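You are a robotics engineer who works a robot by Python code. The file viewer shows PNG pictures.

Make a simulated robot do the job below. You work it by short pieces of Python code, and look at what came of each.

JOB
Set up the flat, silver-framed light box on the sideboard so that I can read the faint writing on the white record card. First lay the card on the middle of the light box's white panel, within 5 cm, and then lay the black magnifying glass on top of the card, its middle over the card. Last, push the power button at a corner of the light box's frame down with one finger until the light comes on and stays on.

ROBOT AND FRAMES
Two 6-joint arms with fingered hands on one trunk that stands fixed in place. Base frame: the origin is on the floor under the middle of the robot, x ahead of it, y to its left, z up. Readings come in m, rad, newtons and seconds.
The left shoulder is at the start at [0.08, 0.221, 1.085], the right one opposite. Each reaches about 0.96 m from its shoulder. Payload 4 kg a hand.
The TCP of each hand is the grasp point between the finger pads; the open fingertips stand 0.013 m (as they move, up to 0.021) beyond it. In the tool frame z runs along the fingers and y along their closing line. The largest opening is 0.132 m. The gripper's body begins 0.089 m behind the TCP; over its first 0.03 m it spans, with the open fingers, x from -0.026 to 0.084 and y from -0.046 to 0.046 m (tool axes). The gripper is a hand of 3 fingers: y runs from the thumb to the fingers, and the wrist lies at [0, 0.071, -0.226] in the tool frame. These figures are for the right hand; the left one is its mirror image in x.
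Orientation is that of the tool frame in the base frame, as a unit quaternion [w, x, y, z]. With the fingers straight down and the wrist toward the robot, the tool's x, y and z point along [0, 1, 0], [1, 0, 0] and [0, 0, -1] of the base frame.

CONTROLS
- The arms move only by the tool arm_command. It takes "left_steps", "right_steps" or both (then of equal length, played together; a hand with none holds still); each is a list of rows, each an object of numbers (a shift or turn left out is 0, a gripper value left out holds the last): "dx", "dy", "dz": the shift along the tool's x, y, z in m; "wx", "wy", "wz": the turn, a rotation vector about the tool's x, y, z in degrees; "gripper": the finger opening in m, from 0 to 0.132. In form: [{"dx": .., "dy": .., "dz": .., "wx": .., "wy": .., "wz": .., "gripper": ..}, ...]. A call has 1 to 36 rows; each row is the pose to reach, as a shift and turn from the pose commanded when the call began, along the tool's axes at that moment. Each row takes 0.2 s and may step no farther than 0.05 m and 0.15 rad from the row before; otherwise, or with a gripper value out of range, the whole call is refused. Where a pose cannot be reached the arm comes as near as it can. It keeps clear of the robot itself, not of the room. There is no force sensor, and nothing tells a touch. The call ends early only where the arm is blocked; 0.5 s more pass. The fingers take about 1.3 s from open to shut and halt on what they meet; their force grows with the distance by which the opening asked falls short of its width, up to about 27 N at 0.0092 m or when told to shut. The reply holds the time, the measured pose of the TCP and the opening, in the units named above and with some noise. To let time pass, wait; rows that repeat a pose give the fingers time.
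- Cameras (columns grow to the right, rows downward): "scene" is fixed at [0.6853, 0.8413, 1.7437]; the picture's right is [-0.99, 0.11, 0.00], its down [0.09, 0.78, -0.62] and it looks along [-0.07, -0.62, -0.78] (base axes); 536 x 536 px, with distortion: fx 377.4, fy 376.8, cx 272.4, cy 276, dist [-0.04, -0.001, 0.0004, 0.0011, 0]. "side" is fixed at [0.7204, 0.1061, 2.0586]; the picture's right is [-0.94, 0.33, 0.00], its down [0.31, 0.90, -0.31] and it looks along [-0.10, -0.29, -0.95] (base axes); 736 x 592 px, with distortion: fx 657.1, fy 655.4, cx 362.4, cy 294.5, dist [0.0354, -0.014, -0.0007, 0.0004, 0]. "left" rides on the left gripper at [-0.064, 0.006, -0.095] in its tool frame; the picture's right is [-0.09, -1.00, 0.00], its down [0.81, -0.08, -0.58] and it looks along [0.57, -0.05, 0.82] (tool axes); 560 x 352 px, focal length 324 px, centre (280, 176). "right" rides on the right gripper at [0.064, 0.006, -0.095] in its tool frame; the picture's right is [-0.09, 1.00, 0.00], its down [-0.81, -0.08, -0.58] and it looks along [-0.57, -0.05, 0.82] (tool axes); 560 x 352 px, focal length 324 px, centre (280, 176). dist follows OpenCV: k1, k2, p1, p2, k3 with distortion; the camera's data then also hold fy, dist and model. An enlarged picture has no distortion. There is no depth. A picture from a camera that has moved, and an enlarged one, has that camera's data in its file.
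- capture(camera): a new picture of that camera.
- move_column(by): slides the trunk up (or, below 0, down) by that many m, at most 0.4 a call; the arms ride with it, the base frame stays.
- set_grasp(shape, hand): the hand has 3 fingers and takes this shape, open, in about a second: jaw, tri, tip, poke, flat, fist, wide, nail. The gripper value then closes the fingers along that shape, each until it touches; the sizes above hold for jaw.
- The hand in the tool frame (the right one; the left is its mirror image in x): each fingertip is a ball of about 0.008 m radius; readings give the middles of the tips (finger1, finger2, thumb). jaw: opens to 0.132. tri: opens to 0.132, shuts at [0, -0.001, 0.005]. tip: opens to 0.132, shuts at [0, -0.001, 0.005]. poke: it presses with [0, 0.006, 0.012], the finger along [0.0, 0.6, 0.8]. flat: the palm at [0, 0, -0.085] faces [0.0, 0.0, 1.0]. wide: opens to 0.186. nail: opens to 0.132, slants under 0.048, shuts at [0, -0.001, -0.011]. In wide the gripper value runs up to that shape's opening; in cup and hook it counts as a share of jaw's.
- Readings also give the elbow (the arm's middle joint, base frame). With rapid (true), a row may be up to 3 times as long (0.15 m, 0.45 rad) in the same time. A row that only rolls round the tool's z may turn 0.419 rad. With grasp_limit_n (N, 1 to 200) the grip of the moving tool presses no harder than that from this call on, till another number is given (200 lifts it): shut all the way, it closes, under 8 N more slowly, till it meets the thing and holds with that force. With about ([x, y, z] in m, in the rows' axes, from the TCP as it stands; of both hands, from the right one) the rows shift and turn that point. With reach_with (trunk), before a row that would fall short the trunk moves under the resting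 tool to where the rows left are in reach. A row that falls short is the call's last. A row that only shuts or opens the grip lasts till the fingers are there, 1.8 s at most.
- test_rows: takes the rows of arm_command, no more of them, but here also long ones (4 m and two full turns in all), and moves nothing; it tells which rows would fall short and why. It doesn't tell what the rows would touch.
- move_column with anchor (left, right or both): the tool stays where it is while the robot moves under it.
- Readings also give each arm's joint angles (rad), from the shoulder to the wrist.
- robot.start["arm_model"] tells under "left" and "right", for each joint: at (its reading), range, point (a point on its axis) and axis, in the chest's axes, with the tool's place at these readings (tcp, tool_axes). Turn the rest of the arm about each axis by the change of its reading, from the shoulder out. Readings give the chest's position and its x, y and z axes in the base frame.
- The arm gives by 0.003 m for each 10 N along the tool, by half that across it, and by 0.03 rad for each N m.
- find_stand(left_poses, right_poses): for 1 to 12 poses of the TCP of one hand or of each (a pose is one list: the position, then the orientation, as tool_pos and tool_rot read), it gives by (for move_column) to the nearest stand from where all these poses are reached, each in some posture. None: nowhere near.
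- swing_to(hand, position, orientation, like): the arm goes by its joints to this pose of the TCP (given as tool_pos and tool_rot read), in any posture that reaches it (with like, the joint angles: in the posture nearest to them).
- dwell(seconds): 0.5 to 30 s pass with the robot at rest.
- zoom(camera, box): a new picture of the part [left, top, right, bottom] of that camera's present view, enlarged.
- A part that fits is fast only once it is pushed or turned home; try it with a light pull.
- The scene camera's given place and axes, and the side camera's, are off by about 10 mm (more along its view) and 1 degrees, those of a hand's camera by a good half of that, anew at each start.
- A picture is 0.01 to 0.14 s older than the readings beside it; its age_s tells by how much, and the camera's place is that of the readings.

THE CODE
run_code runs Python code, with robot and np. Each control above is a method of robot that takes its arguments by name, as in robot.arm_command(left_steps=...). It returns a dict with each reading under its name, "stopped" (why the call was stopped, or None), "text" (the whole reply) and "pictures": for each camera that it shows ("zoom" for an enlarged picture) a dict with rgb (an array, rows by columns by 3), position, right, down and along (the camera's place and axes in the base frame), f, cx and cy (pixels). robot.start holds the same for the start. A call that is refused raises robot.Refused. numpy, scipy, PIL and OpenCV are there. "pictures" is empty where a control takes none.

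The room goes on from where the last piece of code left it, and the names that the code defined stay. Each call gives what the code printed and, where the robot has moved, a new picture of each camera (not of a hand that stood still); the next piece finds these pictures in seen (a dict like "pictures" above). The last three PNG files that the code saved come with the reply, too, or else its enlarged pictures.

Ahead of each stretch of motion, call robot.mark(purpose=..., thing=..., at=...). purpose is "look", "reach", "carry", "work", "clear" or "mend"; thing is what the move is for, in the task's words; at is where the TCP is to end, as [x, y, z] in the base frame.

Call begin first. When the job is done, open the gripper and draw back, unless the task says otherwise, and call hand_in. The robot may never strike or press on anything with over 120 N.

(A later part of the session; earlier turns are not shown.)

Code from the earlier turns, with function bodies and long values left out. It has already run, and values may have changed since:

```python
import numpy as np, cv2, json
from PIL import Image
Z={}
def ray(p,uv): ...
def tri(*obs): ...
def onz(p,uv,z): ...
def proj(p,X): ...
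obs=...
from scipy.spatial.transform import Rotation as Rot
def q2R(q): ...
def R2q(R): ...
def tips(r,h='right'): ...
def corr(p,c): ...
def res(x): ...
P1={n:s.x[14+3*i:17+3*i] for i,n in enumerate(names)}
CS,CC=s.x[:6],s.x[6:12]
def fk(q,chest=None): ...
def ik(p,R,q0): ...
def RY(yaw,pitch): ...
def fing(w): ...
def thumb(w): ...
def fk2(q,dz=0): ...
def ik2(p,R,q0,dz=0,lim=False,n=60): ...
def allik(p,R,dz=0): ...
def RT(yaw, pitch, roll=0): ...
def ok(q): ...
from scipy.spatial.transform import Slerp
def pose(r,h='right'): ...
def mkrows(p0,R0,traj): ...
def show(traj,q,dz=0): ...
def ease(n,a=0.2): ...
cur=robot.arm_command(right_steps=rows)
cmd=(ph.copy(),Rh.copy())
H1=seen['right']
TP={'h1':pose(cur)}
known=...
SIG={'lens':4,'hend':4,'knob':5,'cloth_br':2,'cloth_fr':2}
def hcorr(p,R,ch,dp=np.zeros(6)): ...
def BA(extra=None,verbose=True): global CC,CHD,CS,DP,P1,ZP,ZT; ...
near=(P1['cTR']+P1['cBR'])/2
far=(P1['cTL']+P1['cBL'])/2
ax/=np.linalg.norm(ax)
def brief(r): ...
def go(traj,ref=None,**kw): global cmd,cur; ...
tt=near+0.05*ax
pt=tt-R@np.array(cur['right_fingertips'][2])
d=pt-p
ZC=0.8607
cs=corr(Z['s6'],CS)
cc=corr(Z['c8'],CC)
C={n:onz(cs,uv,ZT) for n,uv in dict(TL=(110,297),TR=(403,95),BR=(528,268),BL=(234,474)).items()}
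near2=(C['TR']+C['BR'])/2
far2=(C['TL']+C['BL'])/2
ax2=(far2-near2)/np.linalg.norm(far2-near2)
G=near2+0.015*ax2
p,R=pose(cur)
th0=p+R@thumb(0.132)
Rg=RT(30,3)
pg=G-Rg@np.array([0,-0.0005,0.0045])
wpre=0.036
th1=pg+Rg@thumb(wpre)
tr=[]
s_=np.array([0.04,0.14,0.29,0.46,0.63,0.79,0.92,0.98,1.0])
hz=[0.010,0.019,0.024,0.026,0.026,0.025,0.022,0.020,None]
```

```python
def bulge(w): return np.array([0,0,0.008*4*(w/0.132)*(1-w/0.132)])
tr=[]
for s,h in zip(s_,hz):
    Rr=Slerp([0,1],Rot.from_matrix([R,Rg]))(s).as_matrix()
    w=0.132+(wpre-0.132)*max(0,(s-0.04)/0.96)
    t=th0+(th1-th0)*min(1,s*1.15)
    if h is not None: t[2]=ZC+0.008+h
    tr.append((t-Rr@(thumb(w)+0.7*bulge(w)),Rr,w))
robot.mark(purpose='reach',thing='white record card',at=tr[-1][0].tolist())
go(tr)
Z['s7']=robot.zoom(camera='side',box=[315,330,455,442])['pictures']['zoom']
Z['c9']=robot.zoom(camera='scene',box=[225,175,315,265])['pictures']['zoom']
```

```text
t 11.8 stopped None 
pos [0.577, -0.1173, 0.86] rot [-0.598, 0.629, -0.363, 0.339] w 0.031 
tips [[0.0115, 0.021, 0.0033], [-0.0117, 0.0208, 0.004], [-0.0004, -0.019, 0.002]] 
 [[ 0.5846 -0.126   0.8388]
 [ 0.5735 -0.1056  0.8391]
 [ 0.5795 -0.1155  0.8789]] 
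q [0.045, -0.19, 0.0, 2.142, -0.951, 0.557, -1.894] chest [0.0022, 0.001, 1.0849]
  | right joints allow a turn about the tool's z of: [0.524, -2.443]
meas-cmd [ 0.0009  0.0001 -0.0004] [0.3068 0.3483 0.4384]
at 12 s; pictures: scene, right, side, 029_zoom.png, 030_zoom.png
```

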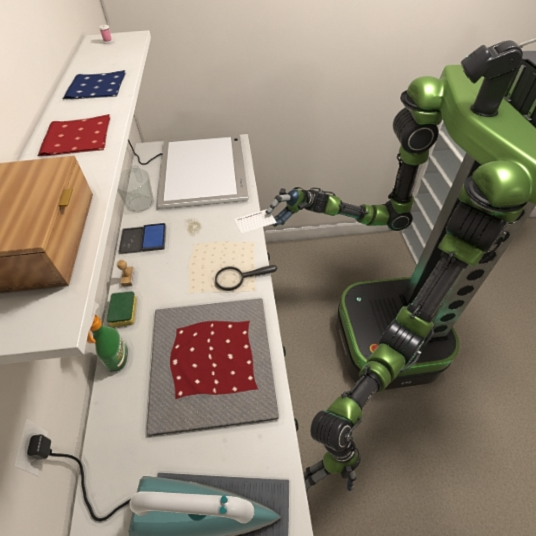

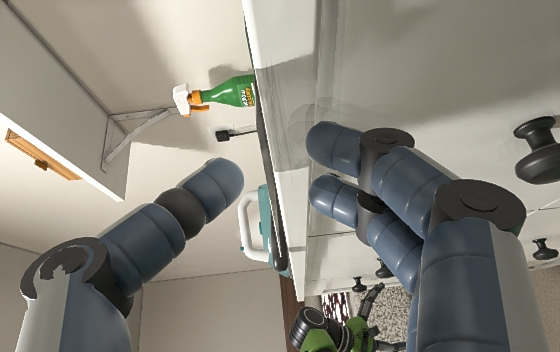

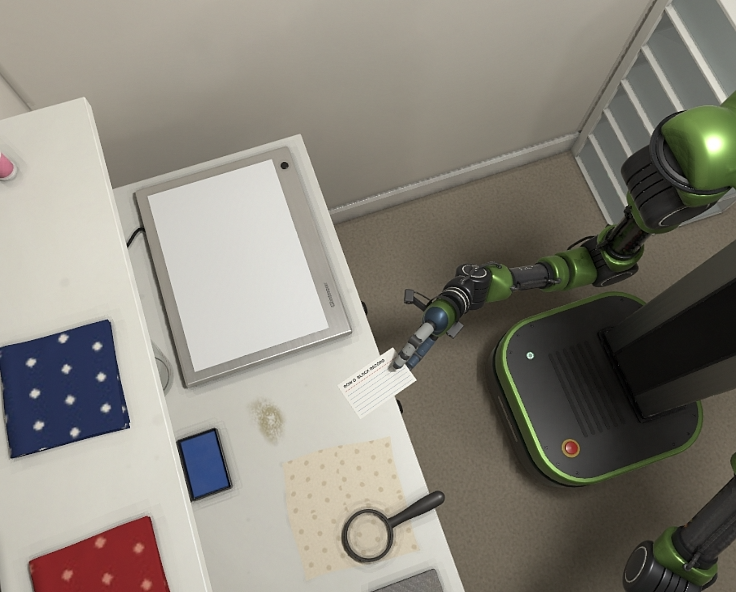

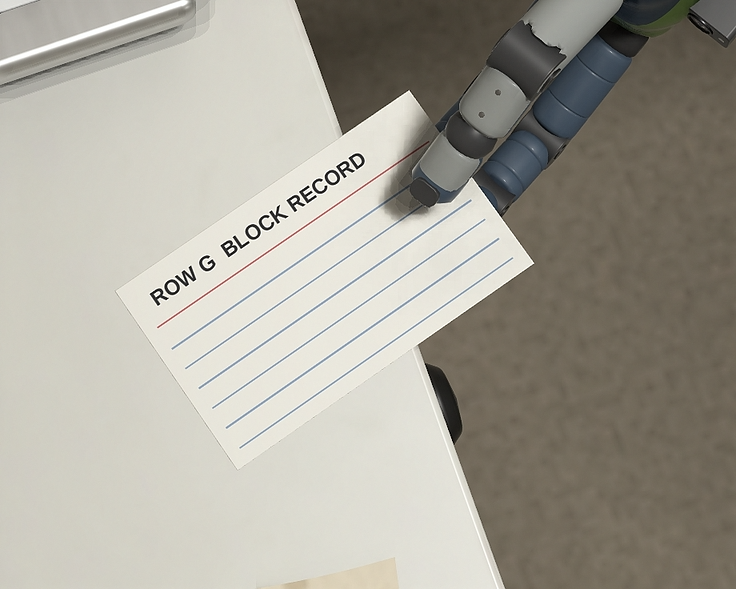

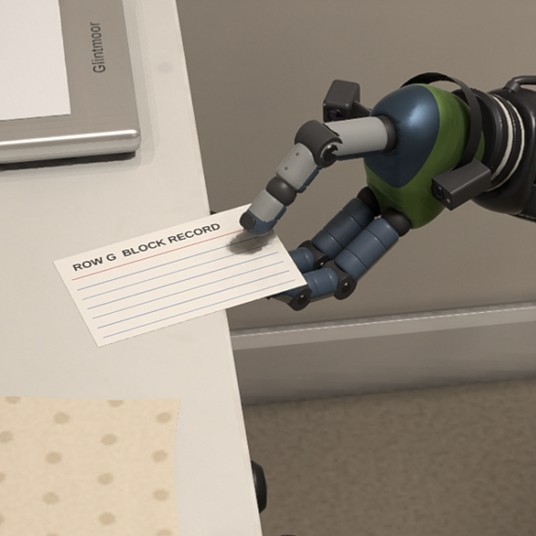

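```python
p,R=pose(cur)
p2=p+0.0035*R[:,2]+[0,0,0.0008]
tr=[(p2,R,0.02),(p2,R,0.0)]
robot.mark(purpose='reach',thing='white record card',at=p2.tolist())
go(tr,grasp_limit_n=12)
Z['s8']=robot.zoom(camera='side',box=[315,330,455,442])['pictures']['zoom']
Z['c10']=robot.zoom(camera='scene',box=[225,175,315,265])['pictures']['zoom']
```

```text
t 13.9 stopped None 
pos [0.5811, -0.1156, 0.8603] rot [-0.598, 0.629, -0.363, 0.339] w 0.0002 
tips [[0.0121, 0.0051, 0.0049], [-0.0118, 0.0051, 0.004], [0.0004, -0.0071, 0.0029]] 
 [[ 0.5912 -0.1237  0.8548]
 [ 0.5783 -0.1035  0.8551]
 [ 0.5842 -0.1143  0.8672]] 
q [0.037, -0.183, 0.0, 2.138, -0.951, 0.55, -1.895] chest [0.0022, 0.0011, 1.0849]
  | right joints allow a turn about the tool's z of: [0.524, -2.443]
meas-cmd [ 0.0011 -0.0001 -0.0003] [0. 0. 0.]
at 14 s; pictures: scene, right, side, 033_zoom.png, 034_zoom.png
```

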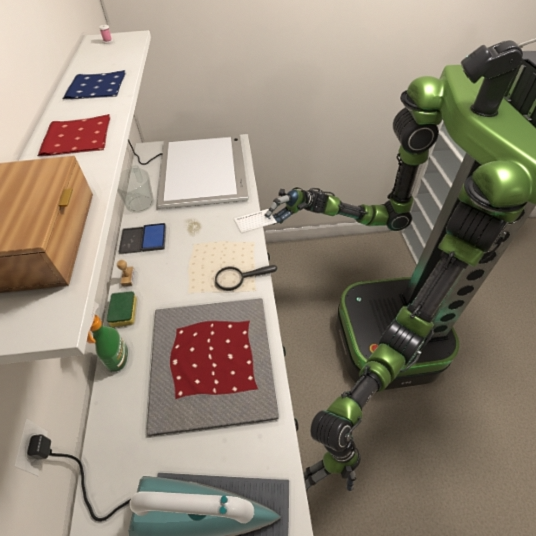

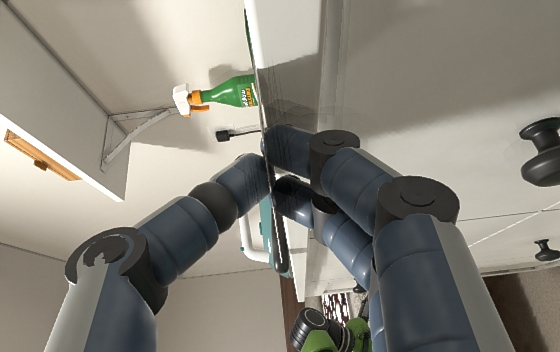

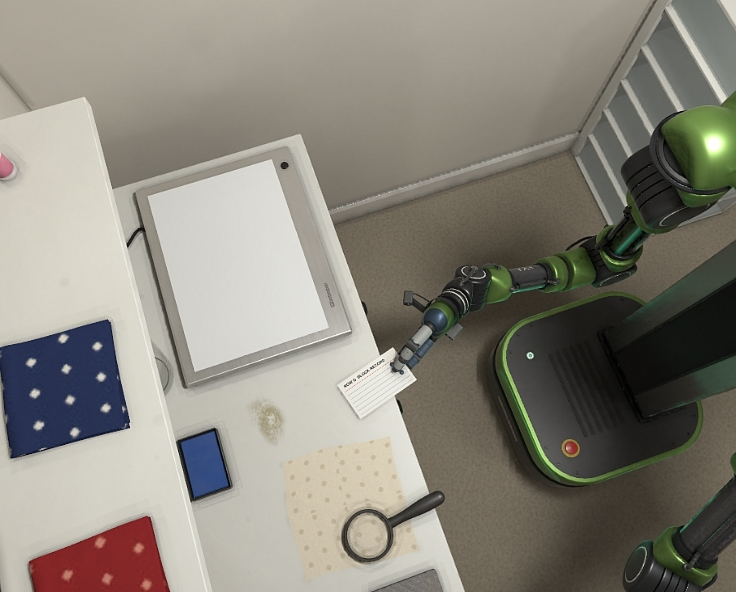

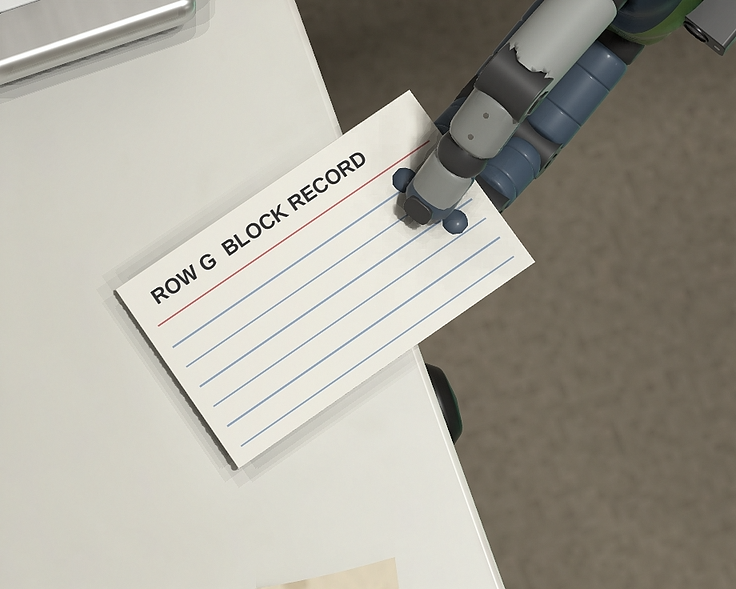

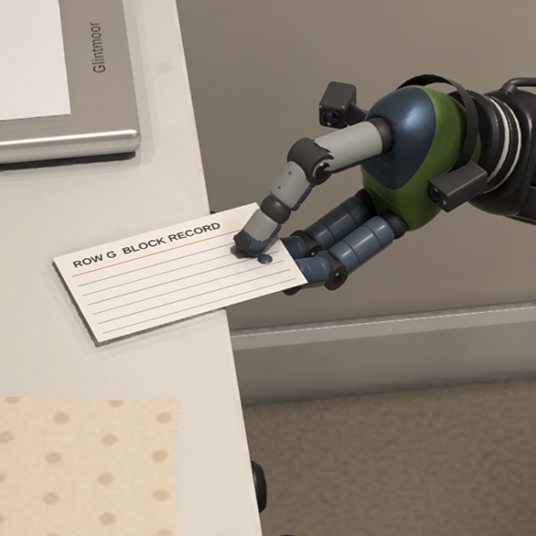

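```python
pG,RG=pose(cur);curG=cur
cs=corr(Z['s8'],CS);cc=corr(Z['c10'],CC)
C={n:tri((cs,a),(cc,b))[0] for n,(a,b) in dict(TL=((115,291),(52,257)),TR=((410,90),(255,203)),BR=((535,263),(307,284)),BL=((238,467),(98,342))).items()}
print(C)
cc0=sum(C.values())/4;ex=(C['TL']+C['BL']-C['TR']-C['BR']);ex/=np.linalg.norm(ex)
ey=np.cross([0,0,1],ex);ey/=np.linalg.norm(ey);Rc=np.c_[ex,ey,np.cross(ex,ey)]
print(cc0,ex)
R_ct=Rc.T@RG;p_ct=Rc.T@(pG-cc0);print('tcp in card',p_ct)
def tool_bp(pic,pr,uv,x):
    c=hcorr(pic,pr[1],CHD);o,d=ray(c,uv);o=pr[1].T@(o-pr[0]);d=pr[1].T@d;return o+d*(x-o[0])/d[0]
for uv in[(285,147),(335,145),(360,147),(418,200),(460,208)]: print('shut',uv,tool_bp(seen['right'],(pG,RG),uv,0.012 if uv==(285,147) else 0.021))
for uv in[(476,129),(508,140),(543,150),(545,212)]: print('open',uv,tool_bp(Z['h1'],TP['h1'],uv,0.012 if uv==(476,129) else 0.021))
PC=(P1['p1']+P1['p2']+P1['p3']+P1['p4'])/4;ZPN=0.882;print(PC)
def cardpose(faredge,yaw,pitch):
    Rk=Rot.from_euler('ZY',[yaw,pitch],degrees=True).as_matrix();c=faredge-Rk@[0.063,0,0]
    return c+Rk@p_ct,Rk@R_ct
FE=np.array([PC[0]+0.063+0.004,PC[1],ZPN])
pe,Re=cardpose(FE+[-0.003,0.002,0.012],0,28)
from scipy.interpolate import BPoly
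def bez(pts,t):
    pts=np.array(pts,float)
    while len(pts)>1: pts=pts[:-1]*(1-t)+pts[1:]*t
    return pts[0]
def bezpath(pts,n,a=0.2):
    u=np.linspace(0,1,400);X=np.array([bez(pts,t) for t in u]);L=np.r_[0,np.cumsum(np.linalg.norm(np.diff(X,axis=0),axis=1))]
    e=ease(n,a);return [np.array([np.interp(s*L[-1],L,X[:,k]) for k in range(3)]) for s in e],e
X,e=bezpath([pG,pG+[-0.005,0,0.15],pe+[-0.07,0.07,0.13],pe],15,0.25)
slr=Slerp([0,1],Rot.from_matrix([RG,Re]))
tr=[(x,slr(np.clip((s-0.04)/0.7,0,1)).as_matrix(),None) for x,s in zip(X,e)]
show(tr,np.array(cur['right_joint angles']))
for x,R_,_ in tr: print(np.round(x+R_@R_ct.T@(np.array([.063,0,0])-p_ct),3),np.round(x+R_@[0,.055,-.04],3),np.round(x+R_@[0,.085,-.17],3))
print(robot.test_rows(right_steps=mkrows(pG,RG,tr))['text'])
```

```text
{'TL': array([ 0.6992, -0.1192,  0.864 ]), 'TR': array([ 0.5772, -0.1546,  0.8594]), 'BR': array([ 0.5564, -0.0815,  0.86  ]), 'BL': array([ 0.6781, -0.0475,  0.8633])}
[ 0.6277 -0.1007  0.8617] [0.9612 0.2739 0.0315]
tcp in card [-0.049  -0.0015  0.0002]
shut (285, 147) [0.012  0.0066 0.0046]
shut (335, 145) [ 0.021   0.0222 -0.0125]
shut (360, 147) [ 0.021   0.0291 -0.0149]
shut (418, 200) [ 0.021   0.037  -0.0404]
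shut (460, 208) [ 0.021   0.0447 -0.0441]
open (476, 129) [0.012  0.0731 0.0036]
open (508, 140) [ 0.021   0.0681 -0.0199]
open (543, 150) [ 0.021   0.0732 -0.0262]
open (545, 212) [ 0.021   0.0593 -0.0484]
[ 0.8085 -0.411   0.8815]
[ 0.581 -0.116  0.871] st 0.009 0.002 [ 0.03 -0.17  2.15 -0.99  0.53 -1.85] True elb [ 0.05 -0.22  0.71] wr [ 0.38 -0.23  0.81] None
[ 0.582 -0.119  0.891] st 0.020 0.023 [ 0.04 -0.15  2.21 -1.15  0.48 -1.68] True elb [ 0.06 -0.22  0.71] wr [ 0.38 -0.23  0.84] None
[ 0.587 -0.128  0.919] st 0.030 0.056 [ 0.05 -0.1   2.29 -1.51  0.43 -1.29] True elb [ 0.08 -0.22  0.71] wr [ 0.38 -0.24  0.88] None
[ 0.597 -0.147  0.949] st 0.037 0.068 [ 0.09 -0.01  2.35 -1.93  0.48 -0.83] True elb [ 0.11 -0.22  0.71] wr [ 0.39 -0.25  0.92] None
[ 0.61  -0.171  0.974] st 0.037 0.068 [ 0.14  0.09  2.37 -2.18  0.59 -0.53] True elb [ 0.15 -0.23  0.72] wr [ 0.39 -0.27  0.96] None
[ 0.626 -0.199  0.993] st 0.037 0.068 [ 0.2   0.2   2.35 -2.31  0.71 -0.37] True elb [ 0.19 -0.24  0.73] wr [ 0.41 -0.29  0.99] None
[ 0.644 -0.228  1.006] st 0.037 0.068 [ 0.25  0.31  2.31 -2.37  0.81 -0.27] True elb [ 0.23 -0.26  0.74] wr [ 0.42 -0.31  1.02] None
[ 0.663 -0.259  1.014] st 0.037 0.068 [ 0.3   0.4   2.24 -2.4   0.89 -0.22] True elb [ 0.25 -0.28  0.76] wr [ 0.44 -0.33  1.04] None
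[ 0.683 -0.29   1.016] st 0.037 0.068 [ 0.34  0.49  2.16 -2.41  0.96 -0.2 ] True elb [ 0.28 -0.29  0.77] wr [ 0.46 -0.36  1.06] None
[ 0.703 -0.321  1.013] st 0.037 0.068 [ 0.38  0.56  2.07 -2.42  1.   -0.2 ] True elb [ 0.29 -0.31  0.79] wr [ 0.48 -0.38  1.07] None
[ 0.724 -0.35   1.003] st 0.037 0.031 [ 0.41  0.6   1.96 -2.39  0.98 -0.26] True elb [ 0.3  -0.32  0.8 ] wr [ 0.5  -0.41  1.06] None
[ 0.744 -0.377  0.987] st 0.037 0.000 [ 0.45  0.62  1.85 -2.3   0.93 -0.35] True elb [ 0.3  -0.33  0.8 ] wr [ 0.52 -0.43  1.05] None
[ 0.76  -0.395  0.969] st 0.030 0.000 [ 0.47  0.63  1.76 -2.23  0.89 -0.44] True elb [ 0.3  -0.33  0.81] wr [ 0.54 -0.45  1.03] None
[ 0.769 -0.406  0.955] st 0.020 0.000 [ 0.48  0.63  1.7  -2.18  0.86 -0.51] True elb [ 0.3  -0.34  0.81] wr [ 0.55 -0.46  1.01] None
[ 0.774 -0.411  0.947] st 0.010 0.000 [ 0.48  0.63  1.67 -2.16  0.85 -0.54] True elb [ 0.3  -0.34  0.81] wr [ 0.55 -0.47  1.01] None
[ 0.688 -0.084  0.874] [ 0.544 -0.137  0.818] [ 0.43  -0.204  0.795]
[ 0.69  -0.088  0.892] [ 0.543 -0.14   0.839] [ 0.429 -0.205  0.819]
[ 0.695 -0.1    0.915] [ 0.545 -0.149  0.869] [ 0.428 -0.211  0.855]
[ 0.705 -0.122  0.938] [ 0.551 -0.166  0.902] [ 0.432 -0.225  0.896]
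[ 0.719 -0.15   0.956] [ 0.562 -0.189  0.93 ] [ 0.44  -0.244  0.931]
[ 0.734 -0.181  0.968] [ 0.575 -0.216  0.952] [ 0.452 -0.267  0.961]
[ 0.751 -0.214  0.975] [ 0.59  -0.244  0.968] [ 0.466 -0.291  0.985]
[ 0.768 -0.249  0.976] [ 0.606 -0.273  0.98 ] [ 0.482 -0.316  1.004]
[ 0.786 -0.283  0.972] [ 0.624 -0.303  0.986] [ 0.5   -0.342  1.018]
[ 0.804 -0.318  0.963] [ 0.642 -0.332  0.986] [ 0.52  -0.367  1.026]
[ 0.823 -0.348  0.951] [ 0.662 -0.36   0.978] [ 0.54  -0.393  1.022]
[ 0.843 -0.375  0.935] [ 0.682 -0.387  0.962] [ 0.56  -0.42   1.006]
[ 0.858 -0.394  0.917] [ 0.697 -0.406  0.944] [ 0.575 -0.438  0.988]
[ 0.868 -0.404  0.902] [ 0.707 -0.416  0.93 ] [ 0.585 -0.449  0.973]
[ 0.872 -0.409  0.894] [ 0.711 -0.421  0.922] [ 0.59  -0.454  0.965]
every row is in reach
right fingertips at the last pose, as now bent (base frame): [[0.776, -0.421, 0.939], [0.771, -0.398, 0.943], [0.778, -0.41, 0.952]]
at 14 s; pictures: scene, side
```

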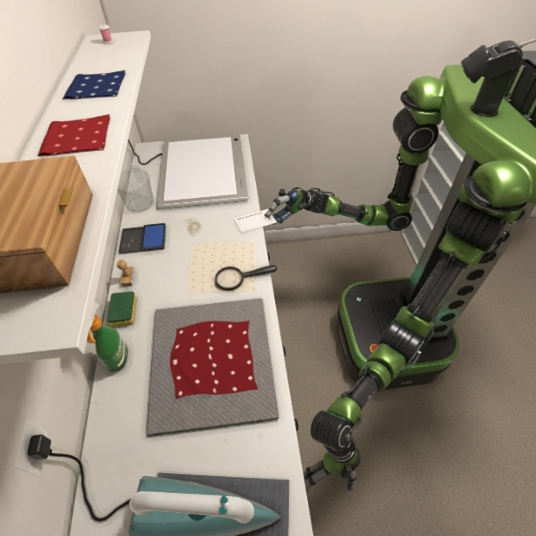

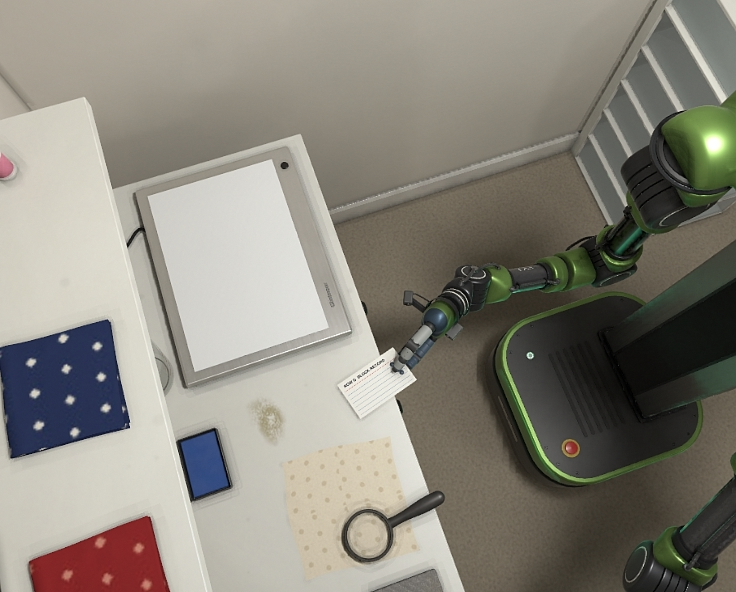

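```python
X,e=bezpath([pG,pG+[-0.005,0,0.14],pe+[-0.07,0.07,0.09],pe],14,0.25)
tr=[(x,slr(np.clip((s-0.04)/0.75,0,1)).as_matrix(),None) for x,s in zip(X,e)]
robot.mark(purpose='carry',thing='white record card',at=pe.tolist())
go(tr)
Z['s9']=robot.zoom(camera='side',box=[170,190,340,326])['pictures']['zoom']
Z['c11']=robot.zoom(camera='scene',box=[165,115,265,215])['pictures']['zoom']
```

```text
t 17.2 stopped None 
pos [0.7718, -0.4104, 0.9472] rot [-0.412, 0.661, -0.572, 0.258] w 0.0002 
tips [[0.0121, 0.0051, 0.0049], [-0.0118, 0.0051, 0.004], [0.0002, -0.0081, 0.0025]] 
 [[ 0.7756 -0.4209  0.9388]
 [ 0.7698 -0.398   0.9423]
 [ 0.7783 -0.4099  0.9527]] 
q [0.487, 0.628, 0.0, 1.686, -2.159, 0.853, -0.534] chest [0.0036, 0.0006, 1.086]
  | right joints allow a turn about the tool's z of: [0.698, -2.094]
meas-cmd [-0.0019  0.0002  0.0005] [-0.0595 -0.0453 -0.0697]
at 17 s; pictures: scene, right, side, 039_zoom.png, 040_zoom.png
```

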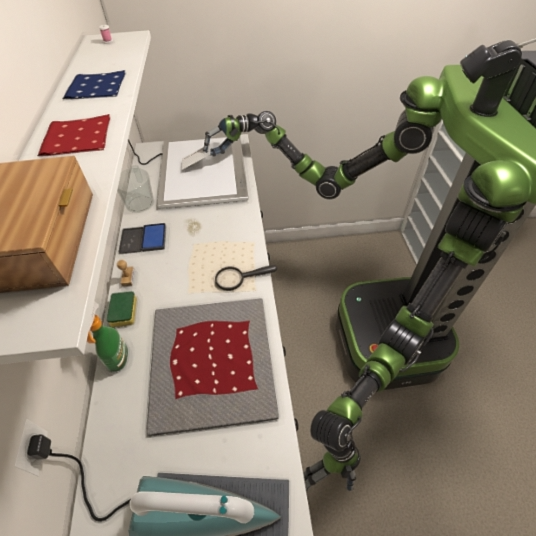

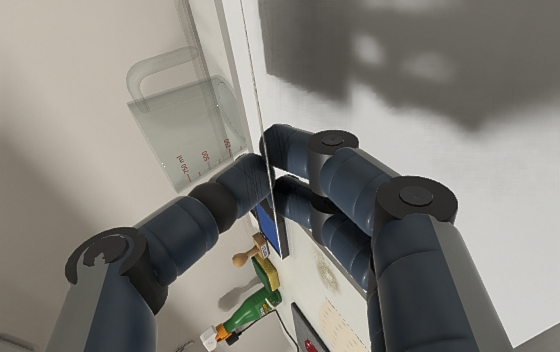

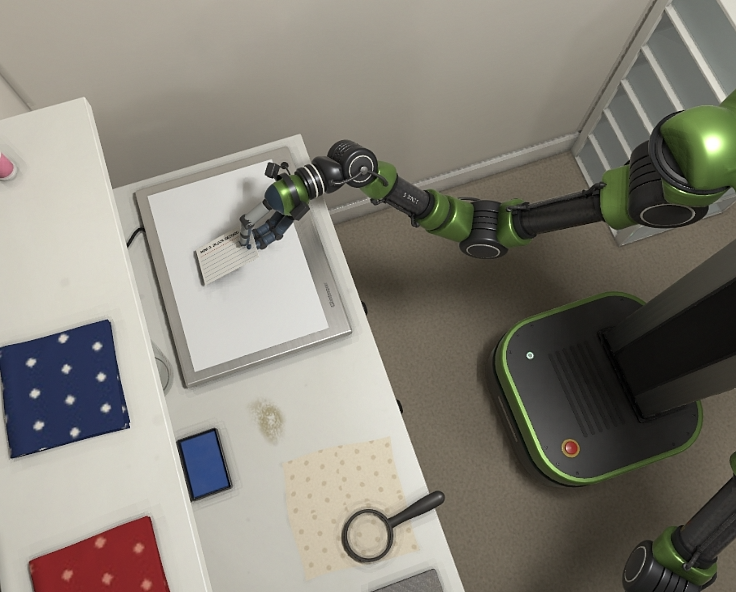

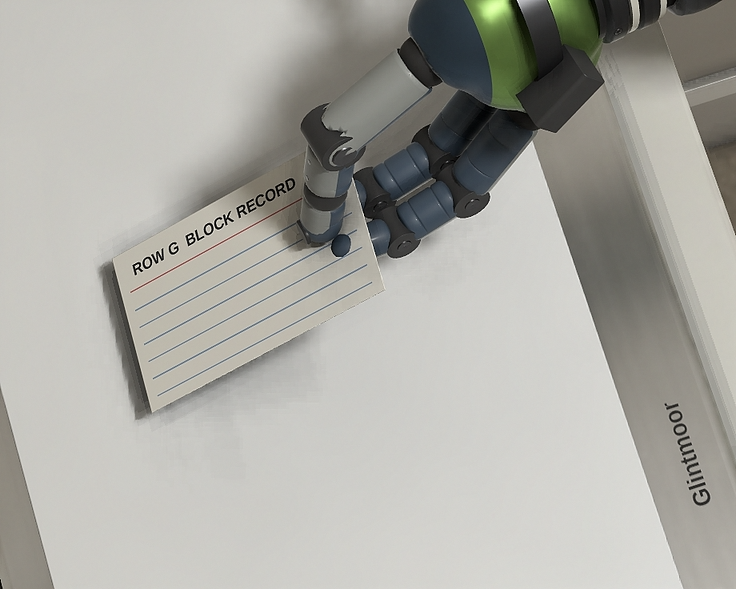

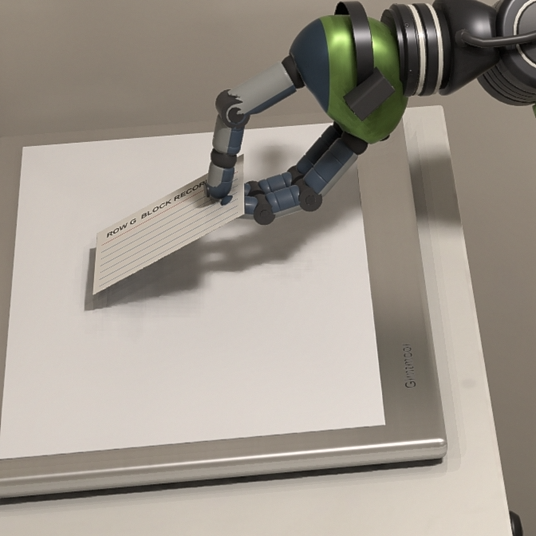

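```python
cs=corr(Z['s9'],CS);cc=corr(Z['c11'],CC)
C={n:tri((cs,a),(cc,b)) for n,(a,b) in dict(TL=((113,257),(96,235)),BR=((384,290),(244,216)),BL=((153,412),(94,294))).items()}
print(C)
p,R=pose(cur)
for sx,sy in[(1,-1),(-1,1),(1,1)]: print(p+R@R_ct.T@(np.array([.063*sx,.038*sy,0])-p_ct))
print('p3',tri((corr(Z['s3'],CS),(532,436.5)),(cc,(385,425))))
# outline of the lower fingers (tool y,z,radius) against the opening
def outline(w):
    a=w/0.132
    yt=0.006+a*0.068
    return [(yt,0.0045,0.008),(0.022+a*0.047,-0.0125-a*0.0075,0.0105),(0.038+a*0.022,-0.040-a*0.008,0.012)]
def lowest(R_,w):
    return min((R_@[x,y,z])[2]-r for y,z,r in outline(w) for x in(-.012,.012))
Rend=RT(12,50)
slr=Slerp([0,1],Rot.from_matrix([R,Rend]))
ft=p+R@[0,0.005,0.0045];print(ft)
# (turn share, opening, gap under the fingers, fingertip x shift)
plan=[(0,0,None,0),(0,0,None,0),(0,0.012,None,0),(0.15,0.022,0.018,-0.004),(0.35,0.034,0.011,-0.007),(0.55,0.048,0.007,-0.009),(0.75,0.064,0.005,-0.010),(0.9,0.080,0.004,-0.011),(1,0.096,0.004,-0.014),(1,0.112,0.004,-0.021),(1,0.124,0.004,-0.032),(1,0.132,0.005,-0.046),(1,0.132,0.012,-0.062),(1,0.132,0.025,-0.075)]
def mk(plan,drop):
    tr=[]
    for i,(s,w,g,dx) in enumerate(plan):
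        R_=slr(s).as_matrix();y,z,_=outline(w)[0]
        if g is None:
            x=p+[0.002,0,-drop*(0.7 if i==0 else 1)]
        else:
            x=ft+[dx,0,0]-R_@[0,y,z];x[2]=ZPN+g-lowest(R_,w)
        tr.append((x,R_,w))
    return tr
tr=mk(plan,0.011)
for x,R_,w in tr: print(x,w,'tip',x+R_@[0,*outline(w)[0][:2]],'gap',round(x[2]+lowest(R_,w)-ZPN,4))
```

```text
{'TL': (array([ 0.8739, -0.45  ,  0.8953]), [0.0010672230593021788, 0.0010672230593022252]), 'BR': (array([ 0.7613, -0.372 ,  0.9517]), [4.8489744015143267e-05, 4.848974401521741e-05]), 'BL': (array([ 0.8738, -0.3723,  0.8991]), [1.3666874035953135e-05, 1.3666874035865288e-05])}
[ 0.8706 -0.447   0.8946]
[ 0.7594 -0.3708  0.9536]
[ 0.8707 -0.371   0.8945]
p3 (array([ 0.6801, -0.2239,  0.8806]), [2.1102840945341072e-05, 2.1102840945419043e-05])
[ 0.7727 -0.4093  0.9406]
[ 0.7738 -0.4104  0.9395] 0 tip [ 0.7742 -0.4093  0.9321] gap 0.0331
[ 0.7738 -0.4104  0.9362] 0 tip [ 0.7742 -0.4093  0.9288] gap 0.0298
[ 0.7738 -0.4104  0.9362] 0.012 tip [ 0.7708 -0.4094  0.9236] gap 0.027
[ 0.7752 -0.4098  0.9284] 0.022 tip [ 0.7687 -0.4093  0.9117] gap 0.018
[ 0.777  -0.4088  0.9232] 0.034 tip [ 0.7657 -0.4093  0.902 ] gap 0.011
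[ 0.7809 -0.4073  0.9235] 0.048 tip [ 0.7637 -0.4093  0.8977] gap 0.007
[ 0.7871 -0.4052  0.9259] 0.064 tip [ 0.7627 -0.4093  0.8954] gap 0.005
[ 0.7933 -0.4031  0.929 ] 0.08 tip [ 0.7617 -0.4093  0.8942] gap 0.004
[ 0.7975 -0.4011  0.9331] 0.096 tip [ 0.7587 -0.4093  0.894 ] gap 0.004
[ 0.7966 -0.3998  0.9384] 0.112 tip [ 0.7517 -0.4093  0.894 ] gap 0.004
[ 0.7903 -0.3988  0.9424] 0.124 tip [ 0.7407 -0.4093  0.894 ] gap 0.004
[ 0.7794 -0.3981  0.946 ] 0.132 tip [ 0.7267 -0.4093  0.895 ] gap 0.005
[ 0.7634 -0.3981  0.953 ] 0.132 tip [ 0.7107 -0.4093  0.902 ] gap 0.012
[ 0.7504 -0.3981  0.966 ] 0.132 tip [ 0.6977 -0.4093  0.915 ] gap 0.025
at 17 s; pictures: none, as the robot has not moved
```

```python
plan=[(0,0,None,0),(0,0.008,None,0),(0.15,0.020,0.018,-0.004),(0.35,0.033,0.012,-0.007),(0.55,0.047,0.008,-0.009),(0.75,0.062,0.007,-0.010),(0.9,0.078,0.006,-0.011),(1,0.094,0.006,-0.014),(1,0.108,0.005,-0.021),(1,0.120,0.004,-0.031),(1,0.128,0.004,-0.042),(1,0.132,0.004,-0.050)]
tr=mk(plan,0.012)
robot.mark(purpose='carry',thing='white record card',at=tr[-1][0].tolist())
go(tr)
Z['s10']=robot.zoom(camera='side',box=[170,190,340,326])['pictures']['zoom']
Z['c12']=robot.zoom(camera='scene',box=[165,115,265,215])['pictures']['zoom']
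```

```text
t 20.1 stopped None 
pos [0.7756, -0.3983, 0.9453] rot [-0.266, 0.728, -0.593, 0.217] w 0.1288 
tips [[0.0118, 0.0749, 0.0053], [-0.0125, 0.0713, 0.0061], [-0.001, -0.0714, 0.0044]] 
 [[ 0.7253 -0.4208  0.8929]
 [ 0.7236 -0.3963  0.8946]
 [ 0.8316 -0.3857  0.988 ]] 
q [0.414, 0.77, 0.0, 1.649, -2.466, 1.154, -0.433] chest [0.0037, 0.0008, 1.086]
  | right joints allow a turn about the tool's z of: [0.349, -1.571]
meas-cmd [ 0.0002 -0.0002  0.0003] [ 0.0072 -0.1674 -0.3397]
at 20 s; pictures: scene, right, side, 043_zoom.png, 044_zoom.png
```

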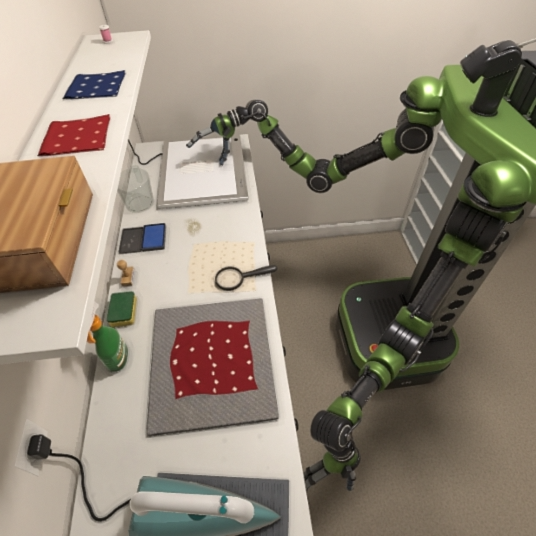

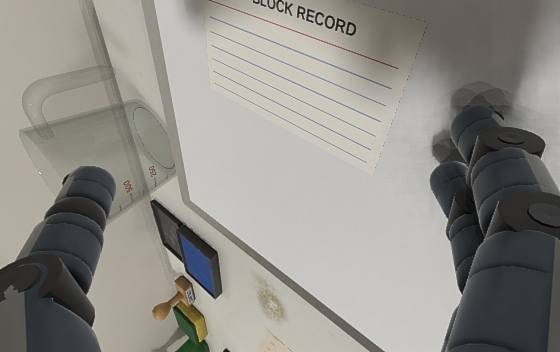

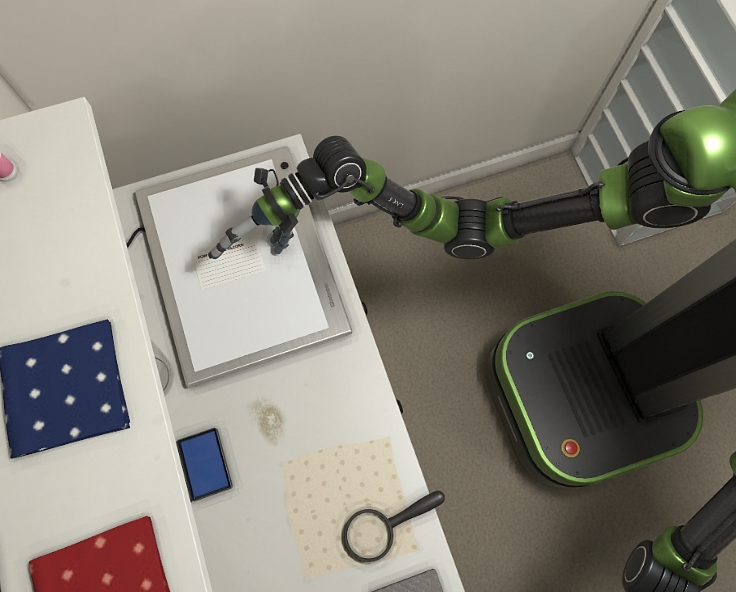

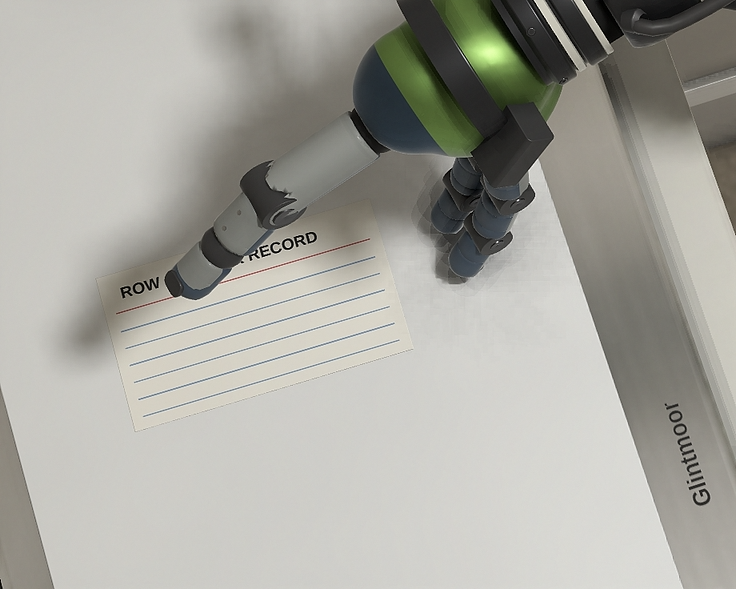

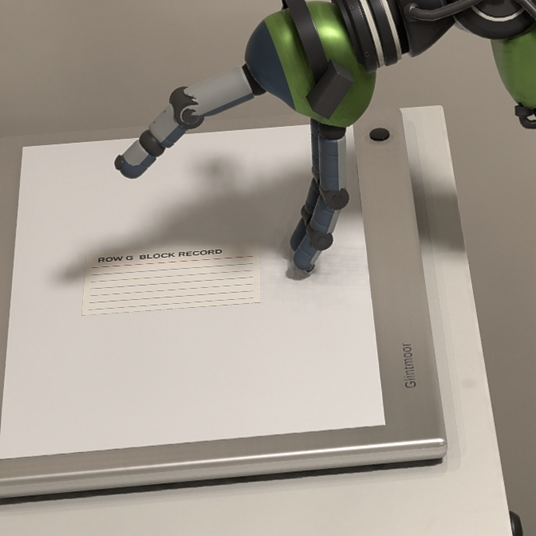

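```python
Z['h4']=seen['right'];TP['h4']=pose(cur);cur4=cur
del TP['h2'],TP['h3']
obs['kBL']=(('s10',(135.5,432)),('c12',(82,316)),('h4',(209.5,83)))
obs['kBR']=(('s10',(413,349)),('c12',(261,302.5)),('h4',(373,174.5)))
obs['kTR']=(('s10',(372,196)),('h4',(427.5,22)))
obs['p4']+=(('h4',(188.5,202)),)
P1['kBL']=np.array([.87,-.37,.88]);P1['kBR']=np.array([.75,-.37,.88]);P1['kTR']=np.array([.75,-.45,.88]);SIG['kTR']=3
T4=tips(cur4)
known+=[('c12',(127,167),T4[2],2.5,'h4'),('s10',(184,284),T4[2],3.5,'h4'),('s10',(465,261),T4[1],3,'h4'),('c12',(304,259),T4[1],2.5,'h4')]
def extra(x,X): return [(X[n][2]-x[19]-0.0005)/0.0004 for n in('kBL','kBR','kTR')]+[(x[18]-0.8602)/0.001]
cam=BA(extra)
PC=(P1['p1']+P1['p2']+P1['p3']+P1['p4'])/4;KC=(P1['kBL']+P1['kTR'])/2
print('panel',PC,'card',KC,KC-PC)
Z['s11']=robot.zoom(camera='side',box=[335,475,455,571])['pictures']['zoom']
Z['c13']=robot.zoom(camera='scene',box=[205,240,285,320])['pictures']['zoom']
```

```text
cost 25.67890996556524 
side [-0.0045 -0.0032  0.0051 -0.0073 -0.0051  0.0033] 
scene [-0.0035  0.0031 -0.0056 -0.0035 -0.0094 -0.0156] 
hand [ 0.0063  0.0048 -0.0032 -0.0051  0.0062  0.0033] 
zt,zp 0.8599688160063547 0.8808742716914129 [0.0008 0.0012] {'h1': array([-0.0002, -0.0001,  0.0003,  0.0003, -0.0011, -0.002 ]), 'h4': array([ 0.0004,  0.0001,  0.0006, -0.0001,  0.0015,  0.0014])}
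cTL [ 0.7507 -0.1043  0.86  ]
cTR [ 0.6294 -0.1396  0.8599]
cBR [ 0.6086 -0.067   0.8601]
cBL [ 0.7299 -0.0319  0.8599]
cloth_fr [ 0.6365 -0.0016  0.8597]
cloth_fl [0.653  0.1942 0.8604]
p1 [ 0.9359 -0.6007  0.8809]
p2 [ 0.6792 -0.5994  0.8809]
p3 [ 0.679  -0.2244  0.8809]
p4 [ 0.935  -0.224   0.8813]
btn [ 0.6584 -0.5762  0.8828]
tabcorner [ 0.605  -0.6492  0.8599]
lens [0.7279 0.143  0.8717]
hend [0.5939 0.1241 0.8675]
shelf [ 0.8971 -0.5004  1.3277]
cloth_br [ 0.8335 -0.0189  0.8597]
knob [ 0.5873 -0.0636  0.7105]
kBL [ 0.8849 -0.3749  0.881 ]
kBR [ 0.7582 -0.3716  0.8814]
kTR [ 0.7566 -0.4474  0.8815]
c4 (131, 485) [-0.0385 -2.1401]
c4 (365, 457) [ 0.4342 -4.6807]
c5 (371, 472) [0.3559 2.8571]
c7 (215, 268) [-1.4021  0.0143]
c7 (366, 308) [-3.2768  0.5238]
c7 (389, 329) [-0.6588  0.4745]
s5 (363, 362) [-0.3651 -3.5426]
s5 (622, 174) [2.6429 0.658 ]
h1 (476, 129.3) [-2.759 -3.761]
h1 (460.7, 183) [-0.4784 -0.1692]
h1 (85.7, 190) [-6.7519 -1.2738]
c12 (127, 167) [ 1.8972 -1.4813]
s10 (184, 284) [ 6.5882 -1.0175]
s10 (465, 261) [2.1399 3.9098]
c12 (304, 259) [0.5126 2.674 ]
panel [ 0.8073 -0.4121  0.881 ] card [ 0.8208 -0.4111  0.8812] [0.0135 0.001  0.0003]
at 20 s; pictures: 046_zoom.png, 047_zoom.png
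```

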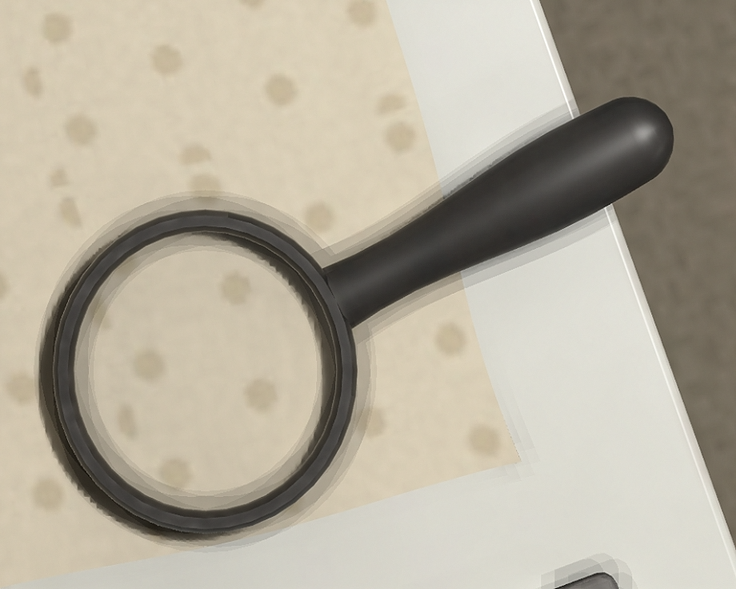

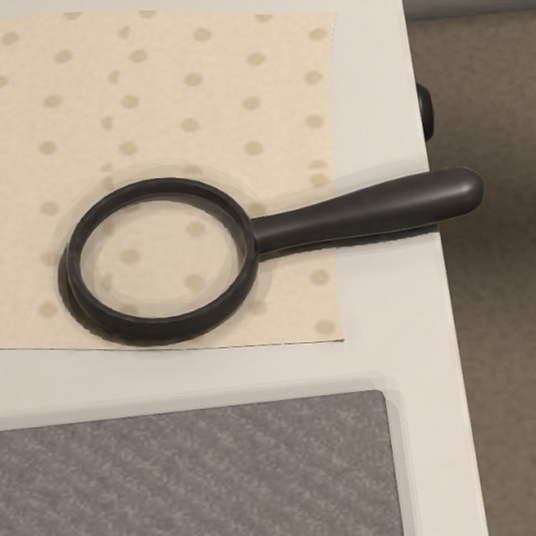

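```python
cs=corr(Z['s11'],CS);cc=corr(Z['c13'],CC);ch=cam('h1')
print(cs['f'],cc['f'])
def mask(p,thr): 
    g=p['rgb'].astype(float);return ((g.mean(2)<thr)&((g[...,0]-g[...,2])<14)).astype(np.uint8)
# ring top centre
print('ring',tri((cs,(205,371)),(cc,(161,252))))
print('neck',tri((cs,(340,297)),(cc,(255,236))))
print('end',tri((cs,(673,130)),(cc,(485,187))))
for uv in[(205,371),(340,297),(440,240),(540,188),(630,143),(673,128)]: print(uv,onz(cs,uv,0.871))
for a,b in[((323,268),(353,327)),((400,226),(432,285)),((490,164),(533,243)),((545,131),(588,215)),((600,102),(640,186))]:
    A,B=onz(cs,a,.871),onz(cs,b,.871);print((A+B)/2,np.linalg.norm(A-B))
Image.fromarray(H1['rgb'][180:345,95:245]).resize((900,990),Image.BICUBIC).save('h1crop.png')
for x in(0.6,0.63,0.66):
    for z in(.86,.87,.88): print(x,z,(proj(ch,[x,0.125+(x-.594)*.14,z])-[95,180])*6,proj(cc,[x,0.125+(x-.594)*.14,z]))
for th in(90,82,75):
  for nm,p,R in [('pick',np.array([.635,.13,.875]),RT(8,th,-90)),('pickup',np.array([.635,.13,.96]),RT(8,th,-90))]+[('put%d'%y,np.array([.8208,-.411,.897])-0.081*np.array([np.cos(np.radians(y)),np.sin(np.radians(y)),0])+[0,0,dz],RT(y,th,-90)) for y in(-10,-20,-30,-40) for dz in (0,.06)]:
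    q,e=ik2(p,R,[0,1,0,1.2,-2.4,1.9,-1]);print(th,nm,p,q,ok(q),round(e,4))
```

```text
4040.6 2519.4
ring (array([0.7281, 0.1432, 0.871 ]), [0.00015073004994523018, 0.00015073004994538424])
neck (array([0.6863, 0.1372, 0.8678]), [0.0002940688749535177, 0.00029406887495345987])
end (array([0.5821, 0.1256, 0.8709]), [0.00014938903821325622, 0.00014938903821300832])
(205, 371) [0.728  0.1432 0.871 ]
(340, 297) [0.6861 0.1371 0.871 ]
(440, 240) [0.6545 0.132  0.871 ]
(540, 188) [0.6232 0.1281 0.871 ]
(630, 143) [0.595 0.125 0.871]
(673, 128) [0.5821 0.1251 0.871 ]
[0.6866 0.137  0.871 ] 0.017546043281303818
[0.6623 0.1336 0.871 ] 0.01785977153803896
[0.6322 0.1293 0.871 ] 0.024016304007077795
[0.6147 0.1267 0.871 ] 0.02523459973760361
[0.5977 0.1243 0.871 ] 0.02491960944789338
0.6 0.86 [743.7472 779.7851] [445.4131 206.9634]
0.6 0.87 [695.7232 824.3142] [445.1551 192.7858]
0.6 0.88 [645.8865 870.5242] [444.8935 178.4109]
0.63 0.86 [624.8927 647.0008] [380.4185 221.137 ]
0.63 0.87 [576.2494 687.7449] [379.7085 206.9973]
0.63 0.88 [525.8289 729.9776] [378.9885 192.66  ]
0.66 0.86 [513.1742 522.1888] [314.8716 235.4311]
0.66 0.87 [464.0735 559.5177] [313.7018 221.3305]
0.66 0.88 [413.2347 598.1681] [312.5155 207.032 ]
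90 pick [0.635 0.13  0.875] [-0.4626  1.013   0.      1.2215 -2.4453  1.8875 -0.9045] True 0.0
90 pickup [0.635 0.13  0.96 ] [-0.4626  1.1675  0.      1.1767 -2.4185  1.9708 -0.8282] True 0.0
90 put-10 [ 0.741  -0.3969  0.897 ] [ 0.361   1.2625  0.      0.7566 -2.3618  2.0261 -1.4024] False 0.0
90 put-10 [ 0.741  -0.3969  0.957 ] [ 0.3609  1.378   0.      0.694  -2.3426  2.0633 -1.3602] False 0.0
90 put-20 [ 0.7447 -0.3833  0.897 ] [ 0.3421  1.2039  0.      0.8822 -2.376   1.9541 -1.217 ] True 0.0
90 put-20 [ 0.7447 -0.3833  0.957 ] [ 0.3421  1.3156  0.      0.831  -2.3579  1.9973 -1.171 ] True 0.0
90 put-30 [ 0.7507 -0.3705  0.897 ] [ 0.3193  1.1643  0.      0.9677 -2.4218  1.873  -1.0518] True 0.0
90 put-30 [ 0.7507 -0.3705  0.957 ] [ 0.3193  1.2748  0.      0.9217 -2.4073  1.9212 -1.0066] True 0.0
90 put-40 [ 0.7588 -0.3589  0.897 ] [ 0.2936  1.139   0.      1.0224 -2.4915  1.7893 -0.8981] True 0.0
90 put-40 [ 0.7588 -0.3589  0.957 ] [ 0.2936  1.2492  0.      0.9791 -2.4813  1.8423 -0.8561] True 0.0
82 pick [0.635 0.13  0.875] [-0.4792  0.9356  0.      1.381  -2.5042  1.8588 -0.9506] True 0.0
82 pickup [0.635 0.13  0.96 ] [-0.4792  1.094   0.      1.3416 -2.4791  1.9535 -0.8744] True 0.0
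82 put-10 [ 0.741  -0.3969  0.897 ] [ 0.3697  1.1386  0.      1.0162 -2.3331  2.0212 -1.3993] False 0.0
82 put-10 [ 0.741  -0.3969  0.957 ] [ 0.3697  1.2482  0.      0.974  -2.3078  2.0671 -1.3439] False 0.0
82 put-20 [ 0.7447 -0.3833  0.897 ] [ 0.3418  1.0949  0.      1.1109 -2.3825  1.9398 -1.232 ] True 0.0
82 put-20 [ 0.7447 -0.3833  0.957 ] [ 0.3418  1.2047  0.      1.0723 -2.3619  1.991  -1.1784] True 0.0
82 put-30 [ 0.7507 -0.3705  0.897 ] [ 0.3094  1.0663  0.      1.1733 -2.4588  1.8564 -1.0782] True 0.0
82 put-30 [ 0.7507 -0.3705  0.957 ] [ 0.3094  1.1766  0.      1.1366 -2.4436  1.9131 -1.029 ] True 0.0
82 put-40 [ 0.7588 -0.3589  0.897 ] [ 0.274   1.0513  0.      1.2062 -2.5552  1.7737 -0.9318] True 0.0
82 put-40 [ 0.7588 -0.3589  0.957 ] [ 0.274   1.162   0.      1.1702 -2.5453  1.8358 -0.889 ] True 0.0
75 pick [0.635 0.13  0.875] [-0.4948  0.8699  0.      1.5037 -2.5581  1.8215 -1.0003] True 0.0
75 pickup [0.635 0.13  0.96 ] [-0.4948  1.0318  0.      1.4699 -2.5355  1.9277 -0.9251] True 0.0
75 put-10 [ 0.741  -0.3969  0.897 ] [ 0.378   1.0508  0.      1.1884 -2.3182  1.9915 -1.422 ] True 0.0
75 put-10 [ 0.741  -0.3969  0.957 ] [ 0.378   1.1599  0.      1.1552 -2.2912  2.0424 -1.3595] False 0.0
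75 put-20 [ 0.7447 -0.3833  0.897 ] [ 0.3415  1.0126  0.      1.2719 -2.3945  1.9083 -1.264 ] True 0.0
75 put-20 [ 0.7447 -0.3833  0.957 ] [ 0.3415  1.123   0.      1.2403 -2.3737  1.9656 -1.2059] True 0.0
75 put-30 [ 0.7507 -0.3705  0.897 ] [ 0.3     0.9895  0.      1.3226 -2.4952  1.8258 -1.1163] True 0.0
75 put-30 [ 0.7507 -0.3705  0.957 ] [ 0.3     1.101   0.      1.292  -2.4807  1.89   -1.0651] True 0.0
75 put-40 [ 0.7588 -0.3589  0.897 ] [ 0.2558  0.9808  0.      1.342  -2.6136  1.7456 -0.9737] True 0.0
75 put-40 [ 0.7588 -0.3589  0.957 ] [ 0.2558  1.0926  0.      1.3117 -2.6048  1.8158 -0.9314] True 0.0
at 20 s; pictures: h1crop.png
```

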